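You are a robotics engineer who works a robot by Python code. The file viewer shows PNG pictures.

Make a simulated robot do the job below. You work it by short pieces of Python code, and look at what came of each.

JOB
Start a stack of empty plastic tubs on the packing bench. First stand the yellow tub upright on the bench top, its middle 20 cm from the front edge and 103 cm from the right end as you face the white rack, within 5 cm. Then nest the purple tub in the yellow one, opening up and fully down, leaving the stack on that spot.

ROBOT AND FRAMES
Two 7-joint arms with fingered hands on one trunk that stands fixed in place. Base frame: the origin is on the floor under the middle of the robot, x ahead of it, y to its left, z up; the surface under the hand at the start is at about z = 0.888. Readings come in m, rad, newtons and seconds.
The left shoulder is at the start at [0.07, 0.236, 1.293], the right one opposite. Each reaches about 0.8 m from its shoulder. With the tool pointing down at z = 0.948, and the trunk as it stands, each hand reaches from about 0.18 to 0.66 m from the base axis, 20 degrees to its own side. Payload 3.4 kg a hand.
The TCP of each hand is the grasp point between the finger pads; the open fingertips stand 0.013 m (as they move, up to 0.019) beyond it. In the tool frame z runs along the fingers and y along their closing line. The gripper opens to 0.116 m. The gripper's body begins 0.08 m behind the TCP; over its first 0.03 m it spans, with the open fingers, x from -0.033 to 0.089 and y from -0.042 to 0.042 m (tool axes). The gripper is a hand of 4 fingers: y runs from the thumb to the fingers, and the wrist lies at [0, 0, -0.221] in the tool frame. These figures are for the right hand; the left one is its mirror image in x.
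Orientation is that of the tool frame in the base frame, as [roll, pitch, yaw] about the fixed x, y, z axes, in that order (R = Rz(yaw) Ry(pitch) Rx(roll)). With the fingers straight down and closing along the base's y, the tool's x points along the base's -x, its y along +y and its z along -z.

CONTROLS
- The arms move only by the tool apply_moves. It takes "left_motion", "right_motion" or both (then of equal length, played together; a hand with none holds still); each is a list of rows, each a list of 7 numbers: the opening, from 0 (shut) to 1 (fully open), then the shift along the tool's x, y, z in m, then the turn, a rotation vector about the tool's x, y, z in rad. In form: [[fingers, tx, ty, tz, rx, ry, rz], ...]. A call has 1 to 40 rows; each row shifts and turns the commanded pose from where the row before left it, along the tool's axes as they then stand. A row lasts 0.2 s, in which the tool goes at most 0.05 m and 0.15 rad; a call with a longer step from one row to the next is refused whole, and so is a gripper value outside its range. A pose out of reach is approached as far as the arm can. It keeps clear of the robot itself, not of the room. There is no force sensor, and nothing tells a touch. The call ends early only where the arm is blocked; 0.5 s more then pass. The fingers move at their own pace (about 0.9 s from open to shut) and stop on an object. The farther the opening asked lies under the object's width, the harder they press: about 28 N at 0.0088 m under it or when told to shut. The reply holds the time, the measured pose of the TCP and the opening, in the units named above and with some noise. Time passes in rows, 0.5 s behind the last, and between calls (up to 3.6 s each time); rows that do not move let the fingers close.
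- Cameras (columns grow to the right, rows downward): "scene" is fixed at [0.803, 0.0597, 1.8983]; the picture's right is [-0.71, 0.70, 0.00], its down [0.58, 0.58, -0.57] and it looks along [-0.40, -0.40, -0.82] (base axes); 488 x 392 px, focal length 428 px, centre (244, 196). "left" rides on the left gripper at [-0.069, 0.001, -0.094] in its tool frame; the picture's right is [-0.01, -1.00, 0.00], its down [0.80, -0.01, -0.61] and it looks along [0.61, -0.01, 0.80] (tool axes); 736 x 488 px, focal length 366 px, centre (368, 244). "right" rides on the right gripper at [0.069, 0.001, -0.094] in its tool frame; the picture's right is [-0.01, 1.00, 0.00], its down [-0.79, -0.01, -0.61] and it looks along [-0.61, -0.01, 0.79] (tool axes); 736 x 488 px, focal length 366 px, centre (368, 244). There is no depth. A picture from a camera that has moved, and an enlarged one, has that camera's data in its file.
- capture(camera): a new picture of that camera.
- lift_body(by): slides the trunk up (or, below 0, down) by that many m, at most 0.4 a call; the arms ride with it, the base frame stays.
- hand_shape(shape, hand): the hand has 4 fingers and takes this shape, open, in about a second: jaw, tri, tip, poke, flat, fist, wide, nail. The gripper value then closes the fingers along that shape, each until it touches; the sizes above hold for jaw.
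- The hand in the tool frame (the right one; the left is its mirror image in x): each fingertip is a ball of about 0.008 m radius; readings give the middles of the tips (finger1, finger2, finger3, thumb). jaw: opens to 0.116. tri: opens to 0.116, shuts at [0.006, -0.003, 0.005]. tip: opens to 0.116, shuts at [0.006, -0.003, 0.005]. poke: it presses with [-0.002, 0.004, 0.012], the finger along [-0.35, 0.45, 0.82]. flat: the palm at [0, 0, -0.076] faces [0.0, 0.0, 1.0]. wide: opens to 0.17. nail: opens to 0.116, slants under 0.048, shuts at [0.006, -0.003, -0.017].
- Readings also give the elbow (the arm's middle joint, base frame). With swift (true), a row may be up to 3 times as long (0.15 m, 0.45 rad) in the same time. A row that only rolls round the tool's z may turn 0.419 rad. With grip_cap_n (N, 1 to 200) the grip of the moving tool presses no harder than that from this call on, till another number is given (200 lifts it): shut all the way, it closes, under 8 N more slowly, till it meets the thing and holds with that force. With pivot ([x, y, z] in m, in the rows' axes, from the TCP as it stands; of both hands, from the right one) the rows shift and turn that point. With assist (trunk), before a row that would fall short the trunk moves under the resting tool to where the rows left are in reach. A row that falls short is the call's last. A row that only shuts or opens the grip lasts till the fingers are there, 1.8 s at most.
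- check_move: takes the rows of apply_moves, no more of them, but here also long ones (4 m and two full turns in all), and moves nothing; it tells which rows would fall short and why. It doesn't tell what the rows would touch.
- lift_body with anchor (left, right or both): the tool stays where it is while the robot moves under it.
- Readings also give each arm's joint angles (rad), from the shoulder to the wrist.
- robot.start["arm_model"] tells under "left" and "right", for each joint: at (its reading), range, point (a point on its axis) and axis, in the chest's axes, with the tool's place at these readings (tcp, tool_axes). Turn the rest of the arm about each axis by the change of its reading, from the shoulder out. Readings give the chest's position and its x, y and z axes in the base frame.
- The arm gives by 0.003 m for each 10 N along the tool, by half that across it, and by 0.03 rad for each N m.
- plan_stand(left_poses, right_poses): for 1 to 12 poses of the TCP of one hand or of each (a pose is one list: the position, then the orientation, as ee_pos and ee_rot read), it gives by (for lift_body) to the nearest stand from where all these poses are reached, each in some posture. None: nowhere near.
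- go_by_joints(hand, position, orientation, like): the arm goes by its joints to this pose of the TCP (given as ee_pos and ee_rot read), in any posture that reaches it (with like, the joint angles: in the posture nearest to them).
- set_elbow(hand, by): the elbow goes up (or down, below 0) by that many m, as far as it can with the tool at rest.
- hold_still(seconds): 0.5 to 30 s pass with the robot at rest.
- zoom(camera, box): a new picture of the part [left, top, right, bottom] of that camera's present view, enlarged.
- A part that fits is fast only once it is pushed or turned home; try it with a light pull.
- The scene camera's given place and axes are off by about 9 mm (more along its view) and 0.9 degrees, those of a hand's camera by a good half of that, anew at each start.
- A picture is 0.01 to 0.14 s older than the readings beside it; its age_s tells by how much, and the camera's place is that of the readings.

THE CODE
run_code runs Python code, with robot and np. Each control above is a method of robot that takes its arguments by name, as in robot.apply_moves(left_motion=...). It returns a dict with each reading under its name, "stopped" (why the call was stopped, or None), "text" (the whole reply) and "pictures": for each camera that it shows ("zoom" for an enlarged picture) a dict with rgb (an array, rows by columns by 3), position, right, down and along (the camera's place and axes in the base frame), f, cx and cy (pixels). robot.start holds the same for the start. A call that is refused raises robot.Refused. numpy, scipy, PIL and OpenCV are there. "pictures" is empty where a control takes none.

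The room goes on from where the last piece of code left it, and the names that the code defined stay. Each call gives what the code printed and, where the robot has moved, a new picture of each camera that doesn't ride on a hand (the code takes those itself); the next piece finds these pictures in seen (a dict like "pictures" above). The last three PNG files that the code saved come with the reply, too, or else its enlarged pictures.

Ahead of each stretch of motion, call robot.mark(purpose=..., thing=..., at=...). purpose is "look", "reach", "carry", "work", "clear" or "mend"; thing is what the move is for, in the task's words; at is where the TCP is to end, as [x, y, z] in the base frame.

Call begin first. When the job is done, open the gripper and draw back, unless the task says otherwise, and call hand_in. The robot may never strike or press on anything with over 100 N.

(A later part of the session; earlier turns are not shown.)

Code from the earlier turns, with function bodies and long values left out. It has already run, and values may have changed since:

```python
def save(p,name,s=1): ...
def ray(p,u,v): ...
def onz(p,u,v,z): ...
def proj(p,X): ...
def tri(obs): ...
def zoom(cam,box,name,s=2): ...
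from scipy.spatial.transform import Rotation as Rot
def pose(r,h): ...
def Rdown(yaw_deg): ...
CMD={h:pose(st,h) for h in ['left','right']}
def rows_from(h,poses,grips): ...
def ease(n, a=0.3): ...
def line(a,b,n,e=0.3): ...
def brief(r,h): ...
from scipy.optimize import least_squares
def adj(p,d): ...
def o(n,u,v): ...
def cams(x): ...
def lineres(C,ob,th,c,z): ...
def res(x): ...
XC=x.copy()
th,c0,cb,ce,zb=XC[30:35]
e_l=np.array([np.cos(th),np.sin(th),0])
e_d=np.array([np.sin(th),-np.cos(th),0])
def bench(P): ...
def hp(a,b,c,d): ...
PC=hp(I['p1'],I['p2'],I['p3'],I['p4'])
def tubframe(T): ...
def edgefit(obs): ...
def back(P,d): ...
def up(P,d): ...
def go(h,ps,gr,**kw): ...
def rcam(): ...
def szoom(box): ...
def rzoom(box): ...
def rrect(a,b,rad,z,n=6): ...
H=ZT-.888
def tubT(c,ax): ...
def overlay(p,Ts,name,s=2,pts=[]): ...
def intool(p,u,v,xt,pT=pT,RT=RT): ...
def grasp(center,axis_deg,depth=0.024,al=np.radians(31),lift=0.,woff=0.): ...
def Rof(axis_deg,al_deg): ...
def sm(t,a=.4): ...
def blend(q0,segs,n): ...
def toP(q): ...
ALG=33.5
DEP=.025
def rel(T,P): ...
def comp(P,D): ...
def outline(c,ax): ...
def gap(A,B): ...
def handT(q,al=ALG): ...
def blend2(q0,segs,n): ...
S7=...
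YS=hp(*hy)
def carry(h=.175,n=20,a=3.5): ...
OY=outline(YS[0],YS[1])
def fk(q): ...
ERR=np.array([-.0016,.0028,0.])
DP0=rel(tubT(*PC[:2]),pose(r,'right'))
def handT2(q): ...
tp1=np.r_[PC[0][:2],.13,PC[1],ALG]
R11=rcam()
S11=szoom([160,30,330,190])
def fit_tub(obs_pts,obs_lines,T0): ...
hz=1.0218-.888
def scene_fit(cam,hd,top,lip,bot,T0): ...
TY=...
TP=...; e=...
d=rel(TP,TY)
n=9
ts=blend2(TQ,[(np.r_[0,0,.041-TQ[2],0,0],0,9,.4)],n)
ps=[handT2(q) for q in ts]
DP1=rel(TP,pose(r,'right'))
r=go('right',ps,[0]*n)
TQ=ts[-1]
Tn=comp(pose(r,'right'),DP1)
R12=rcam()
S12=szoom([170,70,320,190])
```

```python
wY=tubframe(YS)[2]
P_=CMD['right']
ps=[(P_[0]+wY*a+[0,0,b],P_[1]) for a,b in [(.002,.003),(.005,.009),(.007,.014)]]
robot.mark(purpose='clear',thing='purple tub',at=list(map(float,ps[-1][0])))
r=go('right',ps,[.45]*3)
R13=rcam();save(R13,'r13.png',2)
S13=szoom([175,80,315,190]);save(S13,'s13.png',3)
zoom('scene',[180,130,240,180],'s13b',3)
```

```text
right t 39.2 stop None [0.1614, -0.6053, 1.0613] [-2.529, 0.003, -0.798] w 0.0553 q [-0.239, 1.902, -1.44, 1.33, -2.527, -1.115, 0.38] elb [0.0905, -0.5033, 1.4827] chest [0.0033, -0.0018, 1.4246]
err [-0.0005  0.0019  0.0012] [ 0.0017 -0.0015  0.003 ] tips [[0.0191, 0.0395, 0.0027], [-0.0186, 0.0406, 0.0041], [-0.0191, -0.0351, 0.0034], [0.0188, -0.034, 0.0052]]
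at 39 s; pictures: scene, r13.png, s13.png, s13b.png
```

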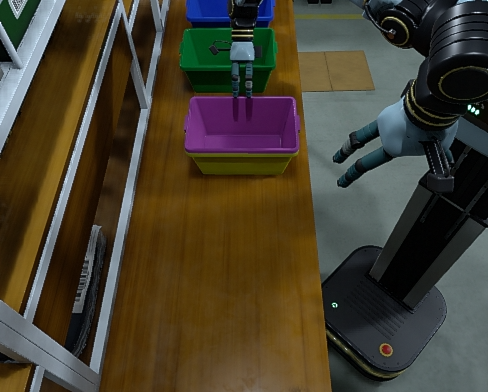

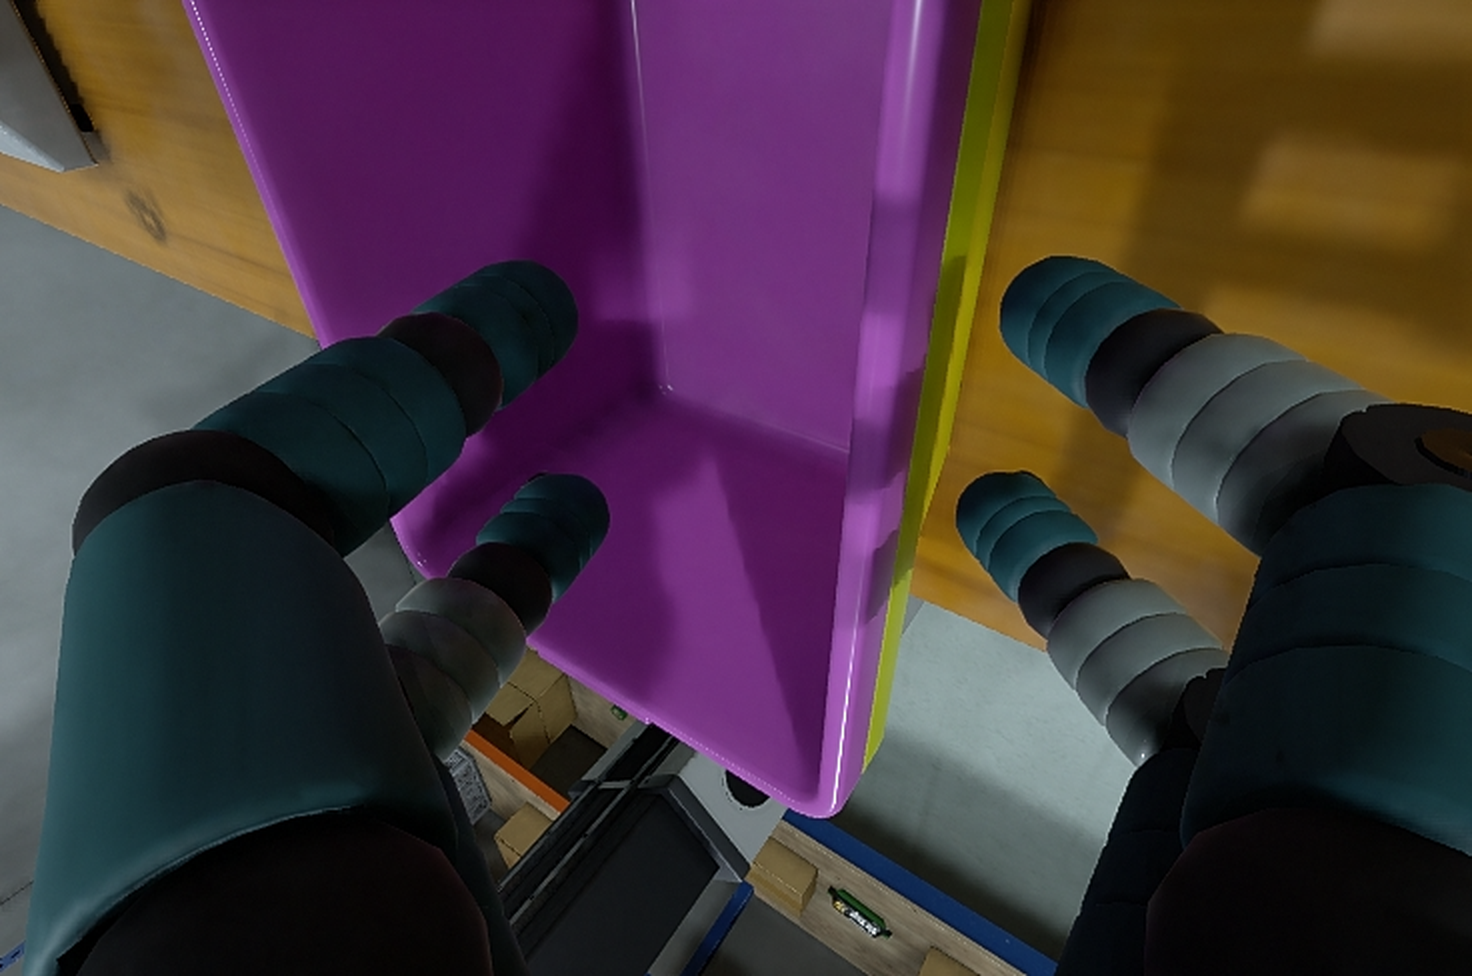

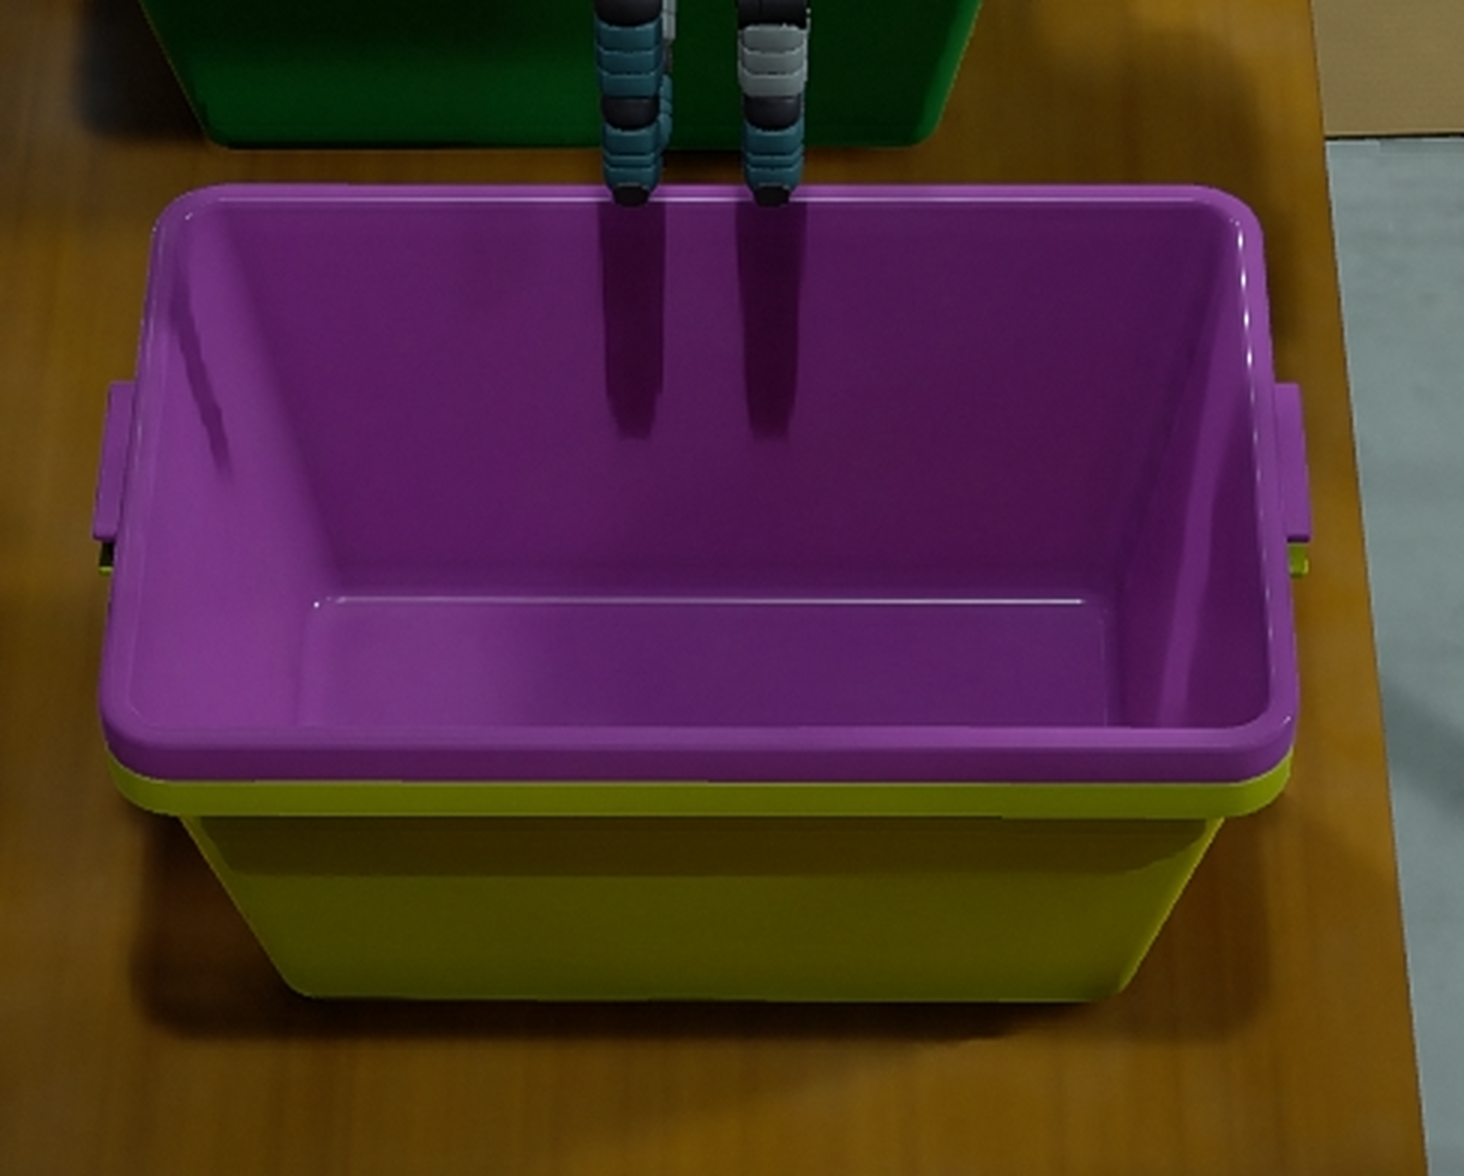

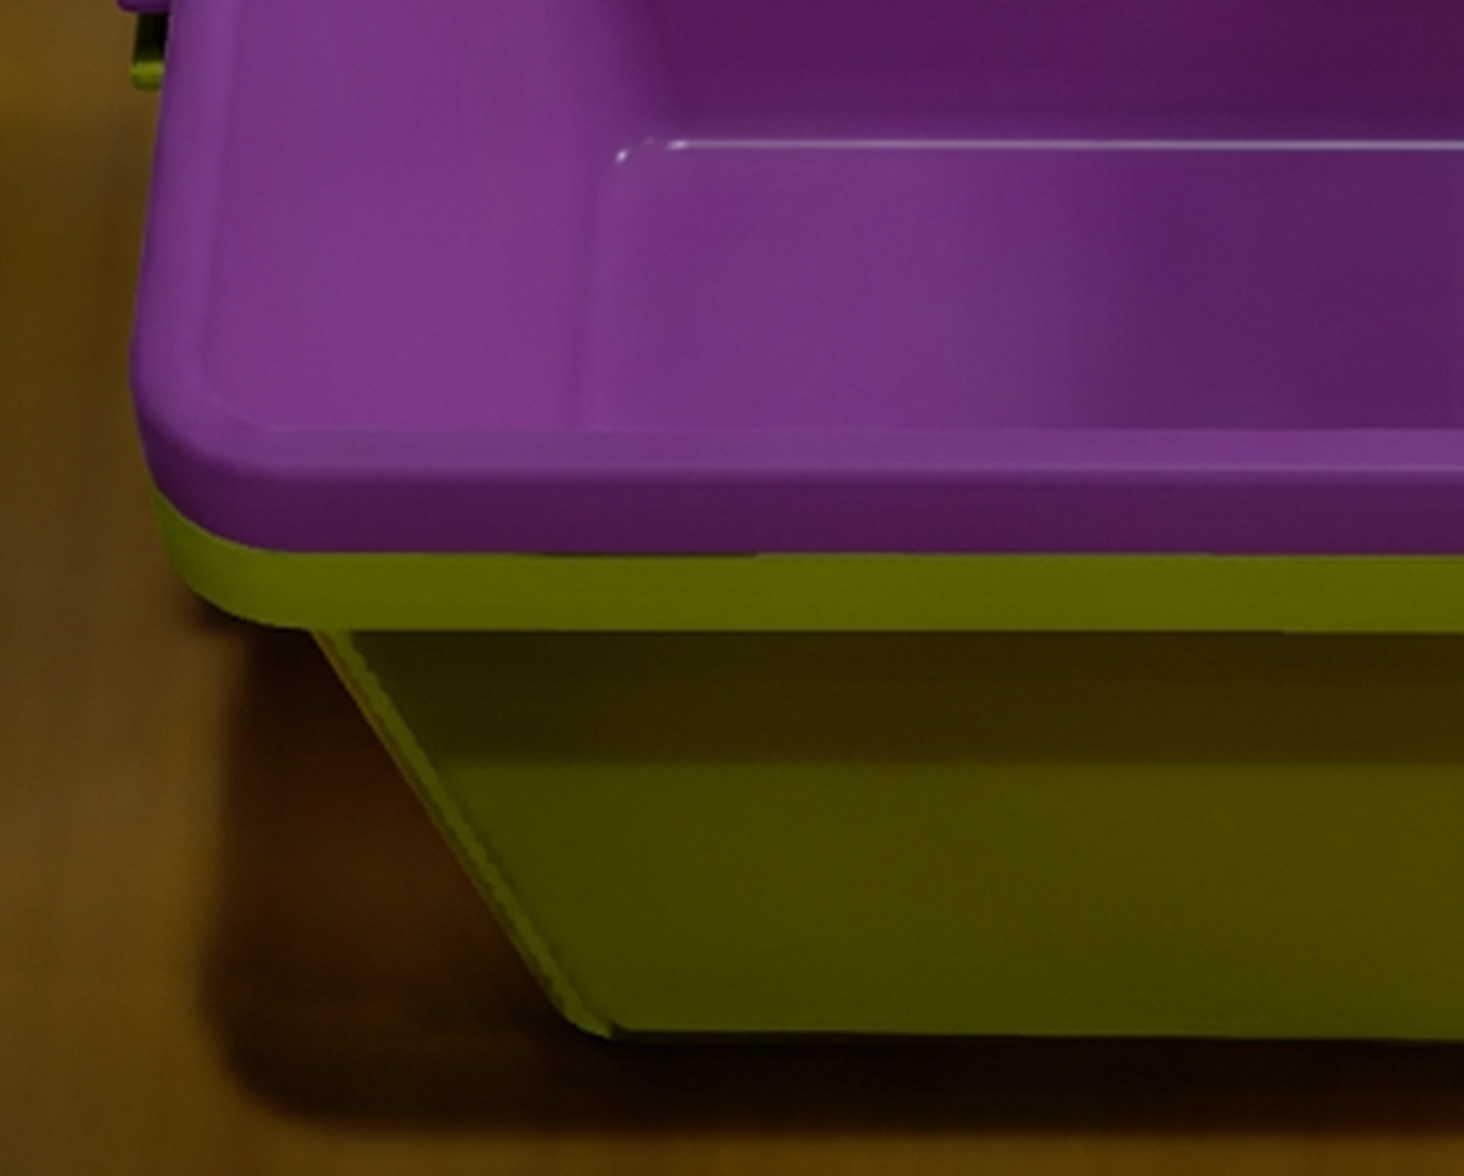

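```python
P_=CMD['right']
goal=(P_[0]+wY*.02+[0,0,.15],P_[1])
ps=line(P_,goal,7,.35)
robot.mark(purpose='clear',thing='purple tub',at=list(map(float,goal[0])))
r=go('right',ps,[.45,.5,.65,.8,.95,1,1])
S14=szoom([175,80,315,190])
print('change in stack picture',np.abs(S14['rgb'][130:340].astype(float)-S13['rgb'][130:340]).mean())
TP2,e=scene_fit(S13,[(110,383),(94,536),(1297,383),(1311,538)],[(280,183),(1150,186)],[(230,782),(1180,783)],[],(TY[0]+[0,0,.015],TY[1]))
print('purple',TP2[0],Rot.from_matrix(TP2[1]).as_euler('xyz',degrees=True),e,bench(TP2[0]))
pts=[(S13,(-.159,-.0275,hz),100/3,569/3),(S13,(.159,-.0275,hz),1307/3,571/3)]
ln=[(S13,(0,-.1025,H-.015),(1,0,0),u/3,v/3) for u,v in [(230,816),(1180,818)]]+[(S13,(0,-.068,0),(1,0,0),u/3,v/3) for u,v in [(500,999),(1050,1001)]]
TY2,e=fit_tub(pts,ln,TY);print('yellow',TY2[0],Rot.from_matrix(TY2[1]).as_euler('xyz',degrees=True),e,bench(TY2[0]))
overlay(S14,[TP2],'s14.png',3)
L2=robot.capture(camera='left')['pictures']['left'];save(L2,'left2.png',2)
zoom('left',[350,150,560,330],'l2z',2)
```

```text
right t 41.2 stop None [0.1468, -0.6188, 1.2102] [-2.529, 0.003, -0.798] w 0.1161 q [-0.201, 2.267, -1.6, 1.445, -2.519, -1.391, 0.426] elb [0.1021, -0.4624, 1.5706] chest [0.0032, -0.0018, 1.4241]
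err [-0.0008  0.0023  0.0001] [ 0.0017 -0.0015  0.003 ] tips [[0.0196, 0.0659, 0.0057], [-0.0188, 0.0663, 0.0046], [-0.0197, -0.0659, 0.0048], [0.0193, -0.0667, 0.0048]]
change in stack picture 1.6087529274004684
purple [ 0.2279 -0.5391  0.9008] [  0.2211   0.5744 135.1896] [ 0.1 -0.2 -0.1 -0.5 -0.1  0.3  0.1 -0.6 -0.5  0.2 -0.3 -0.4] [0.2    1.0254]
yellow [ 0.2275 -0.5374  0.8883] [  0.118   -0.0511 134.5947] [-0.   0.   0.  -0.   0.1 -0.  -0.1  0. ] [0.1985 1.0263]
at 41 s; pictures: scene, s14.png, left2.png, l2z.png
```

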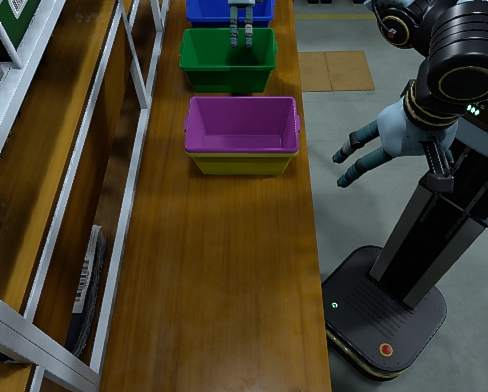

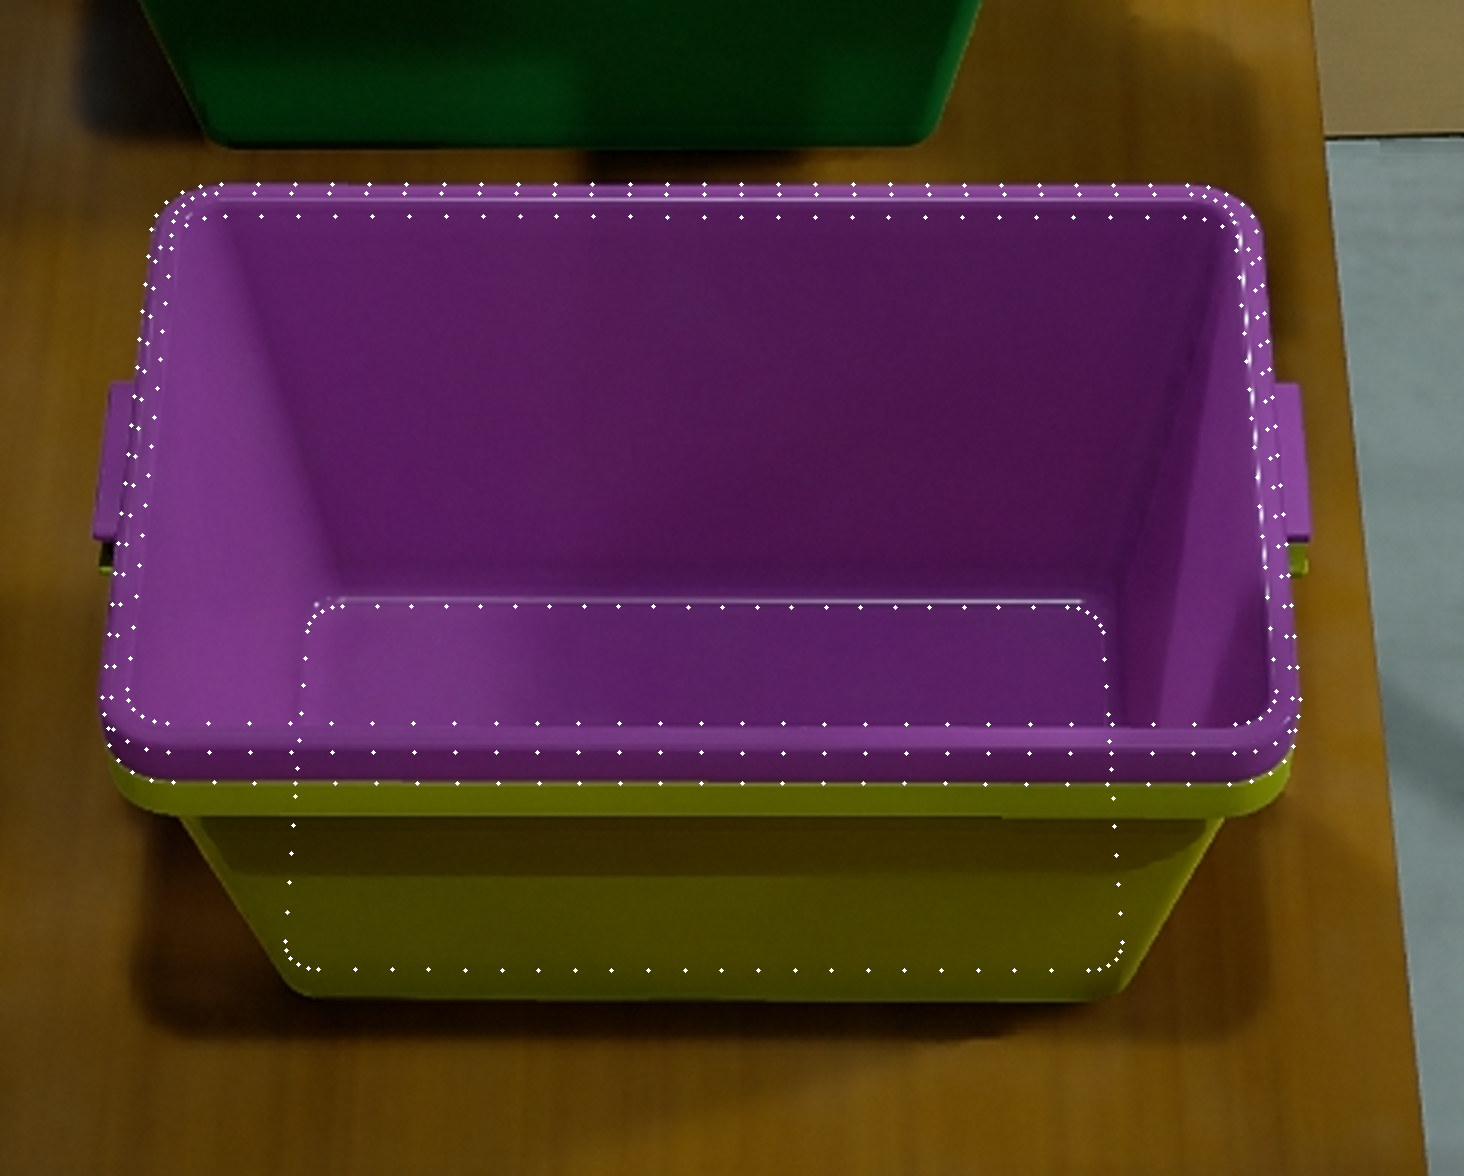

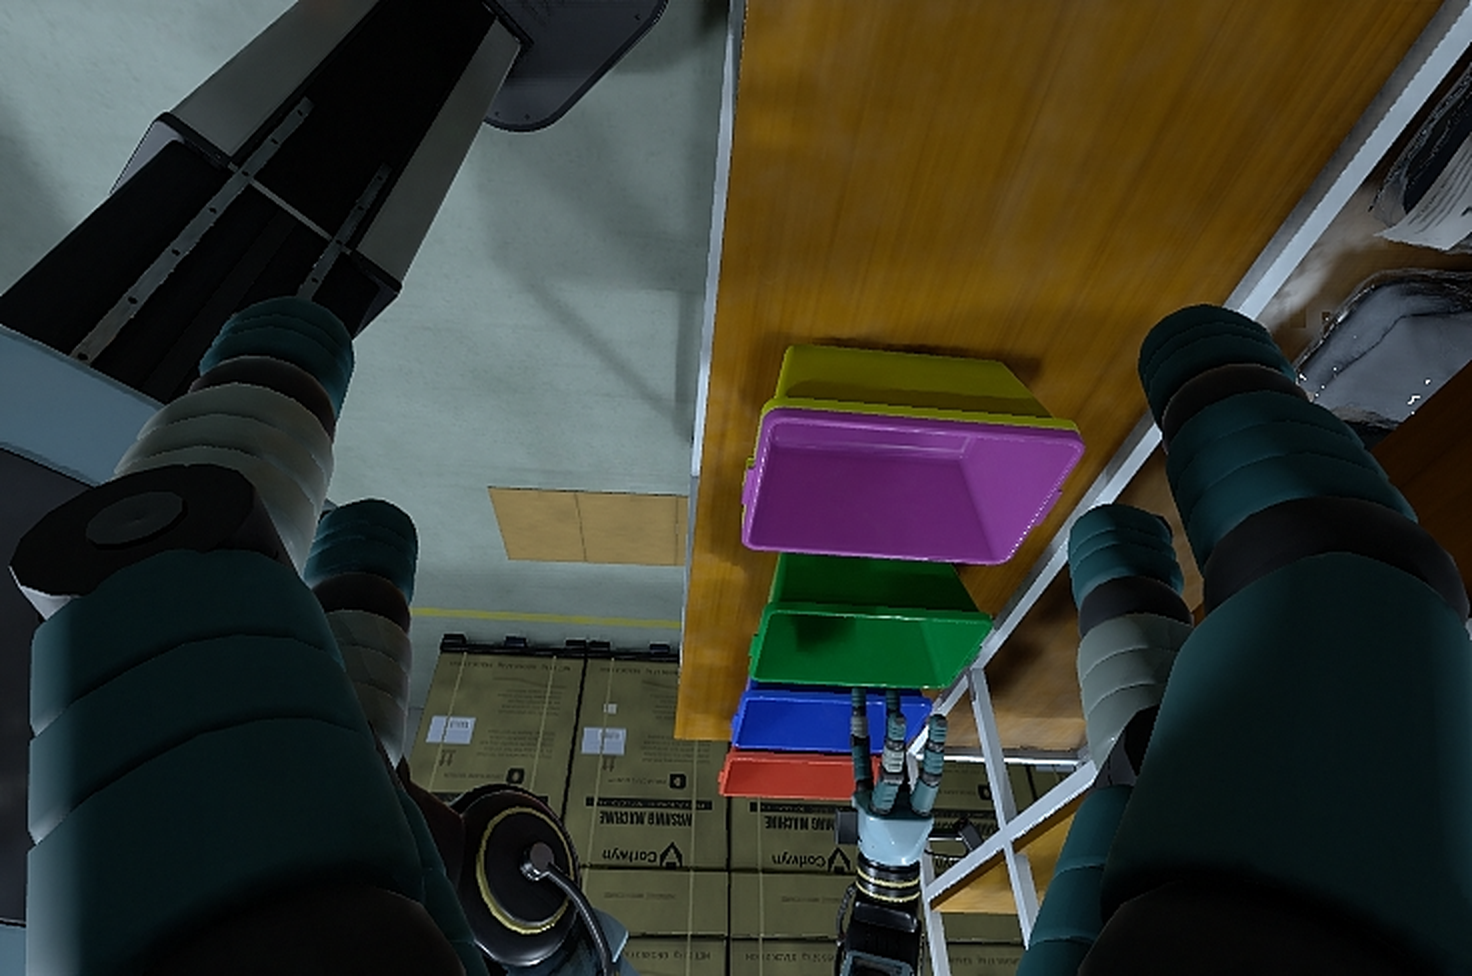

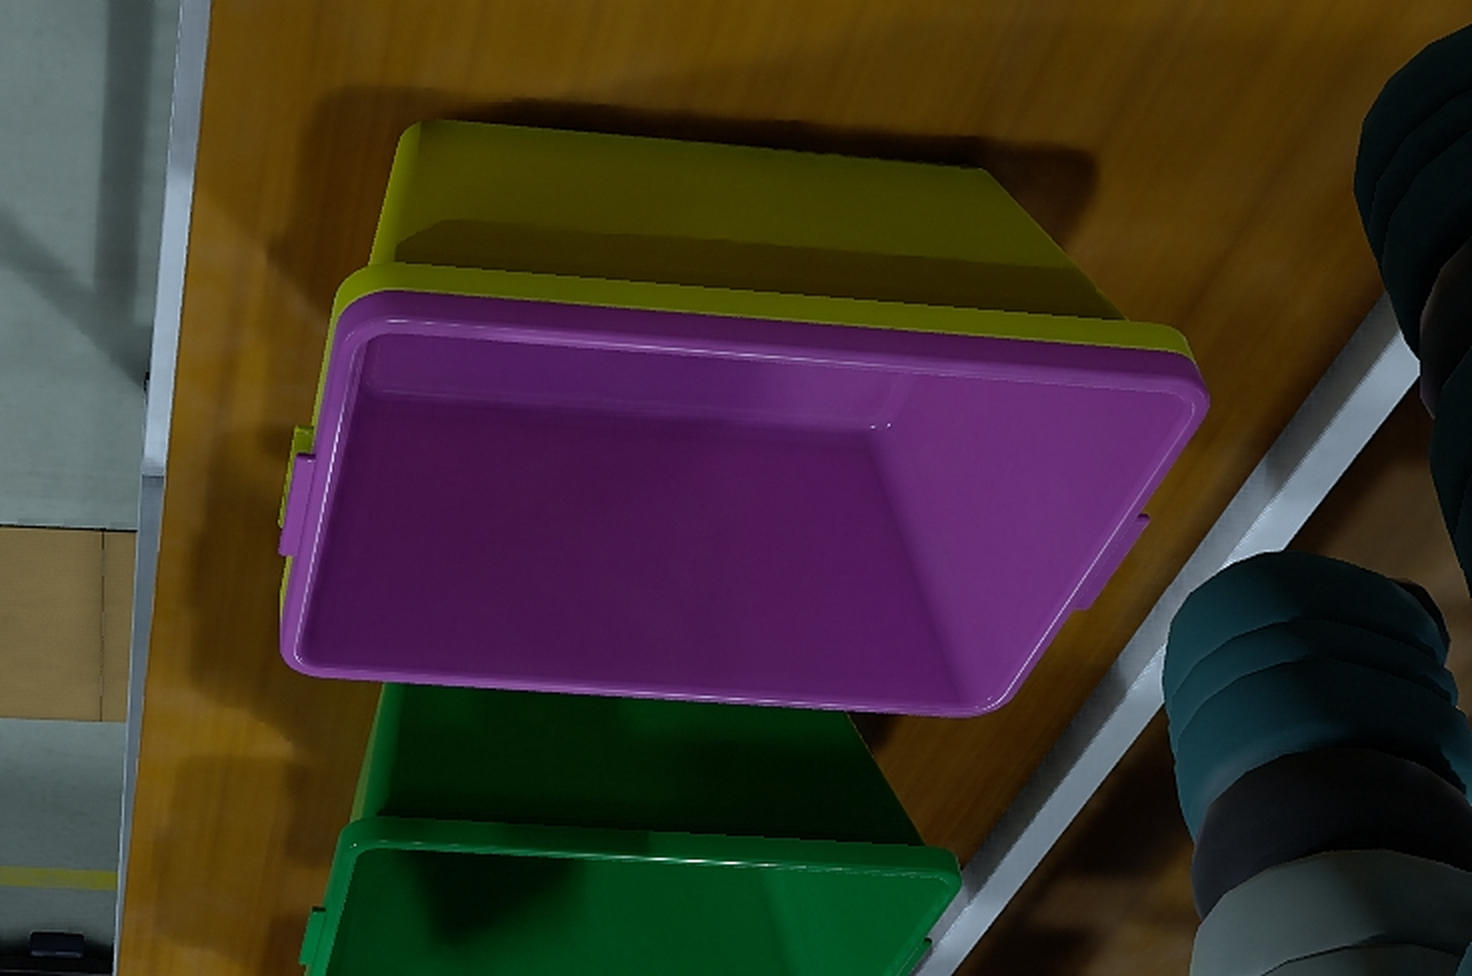

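```python
L2a=adj(L2,XC[12:18]+XC[24:30])
c=onz(L2a,675/2,738/2,zb);print(c,bench(c),'stack from end',(TY2[0]-c)@e_l,'from front',(TY2[0]-c)@e_d)
```

```text
[-0.6343 -1.1201  0.8877] [0.0036 0.0044] stack from end 1.0218818997826251 from front 0.19495015167443897
at 41 s; pictures: none, as the robot has not moved
```

Request:
hand_in()

```text
Handed in.
```

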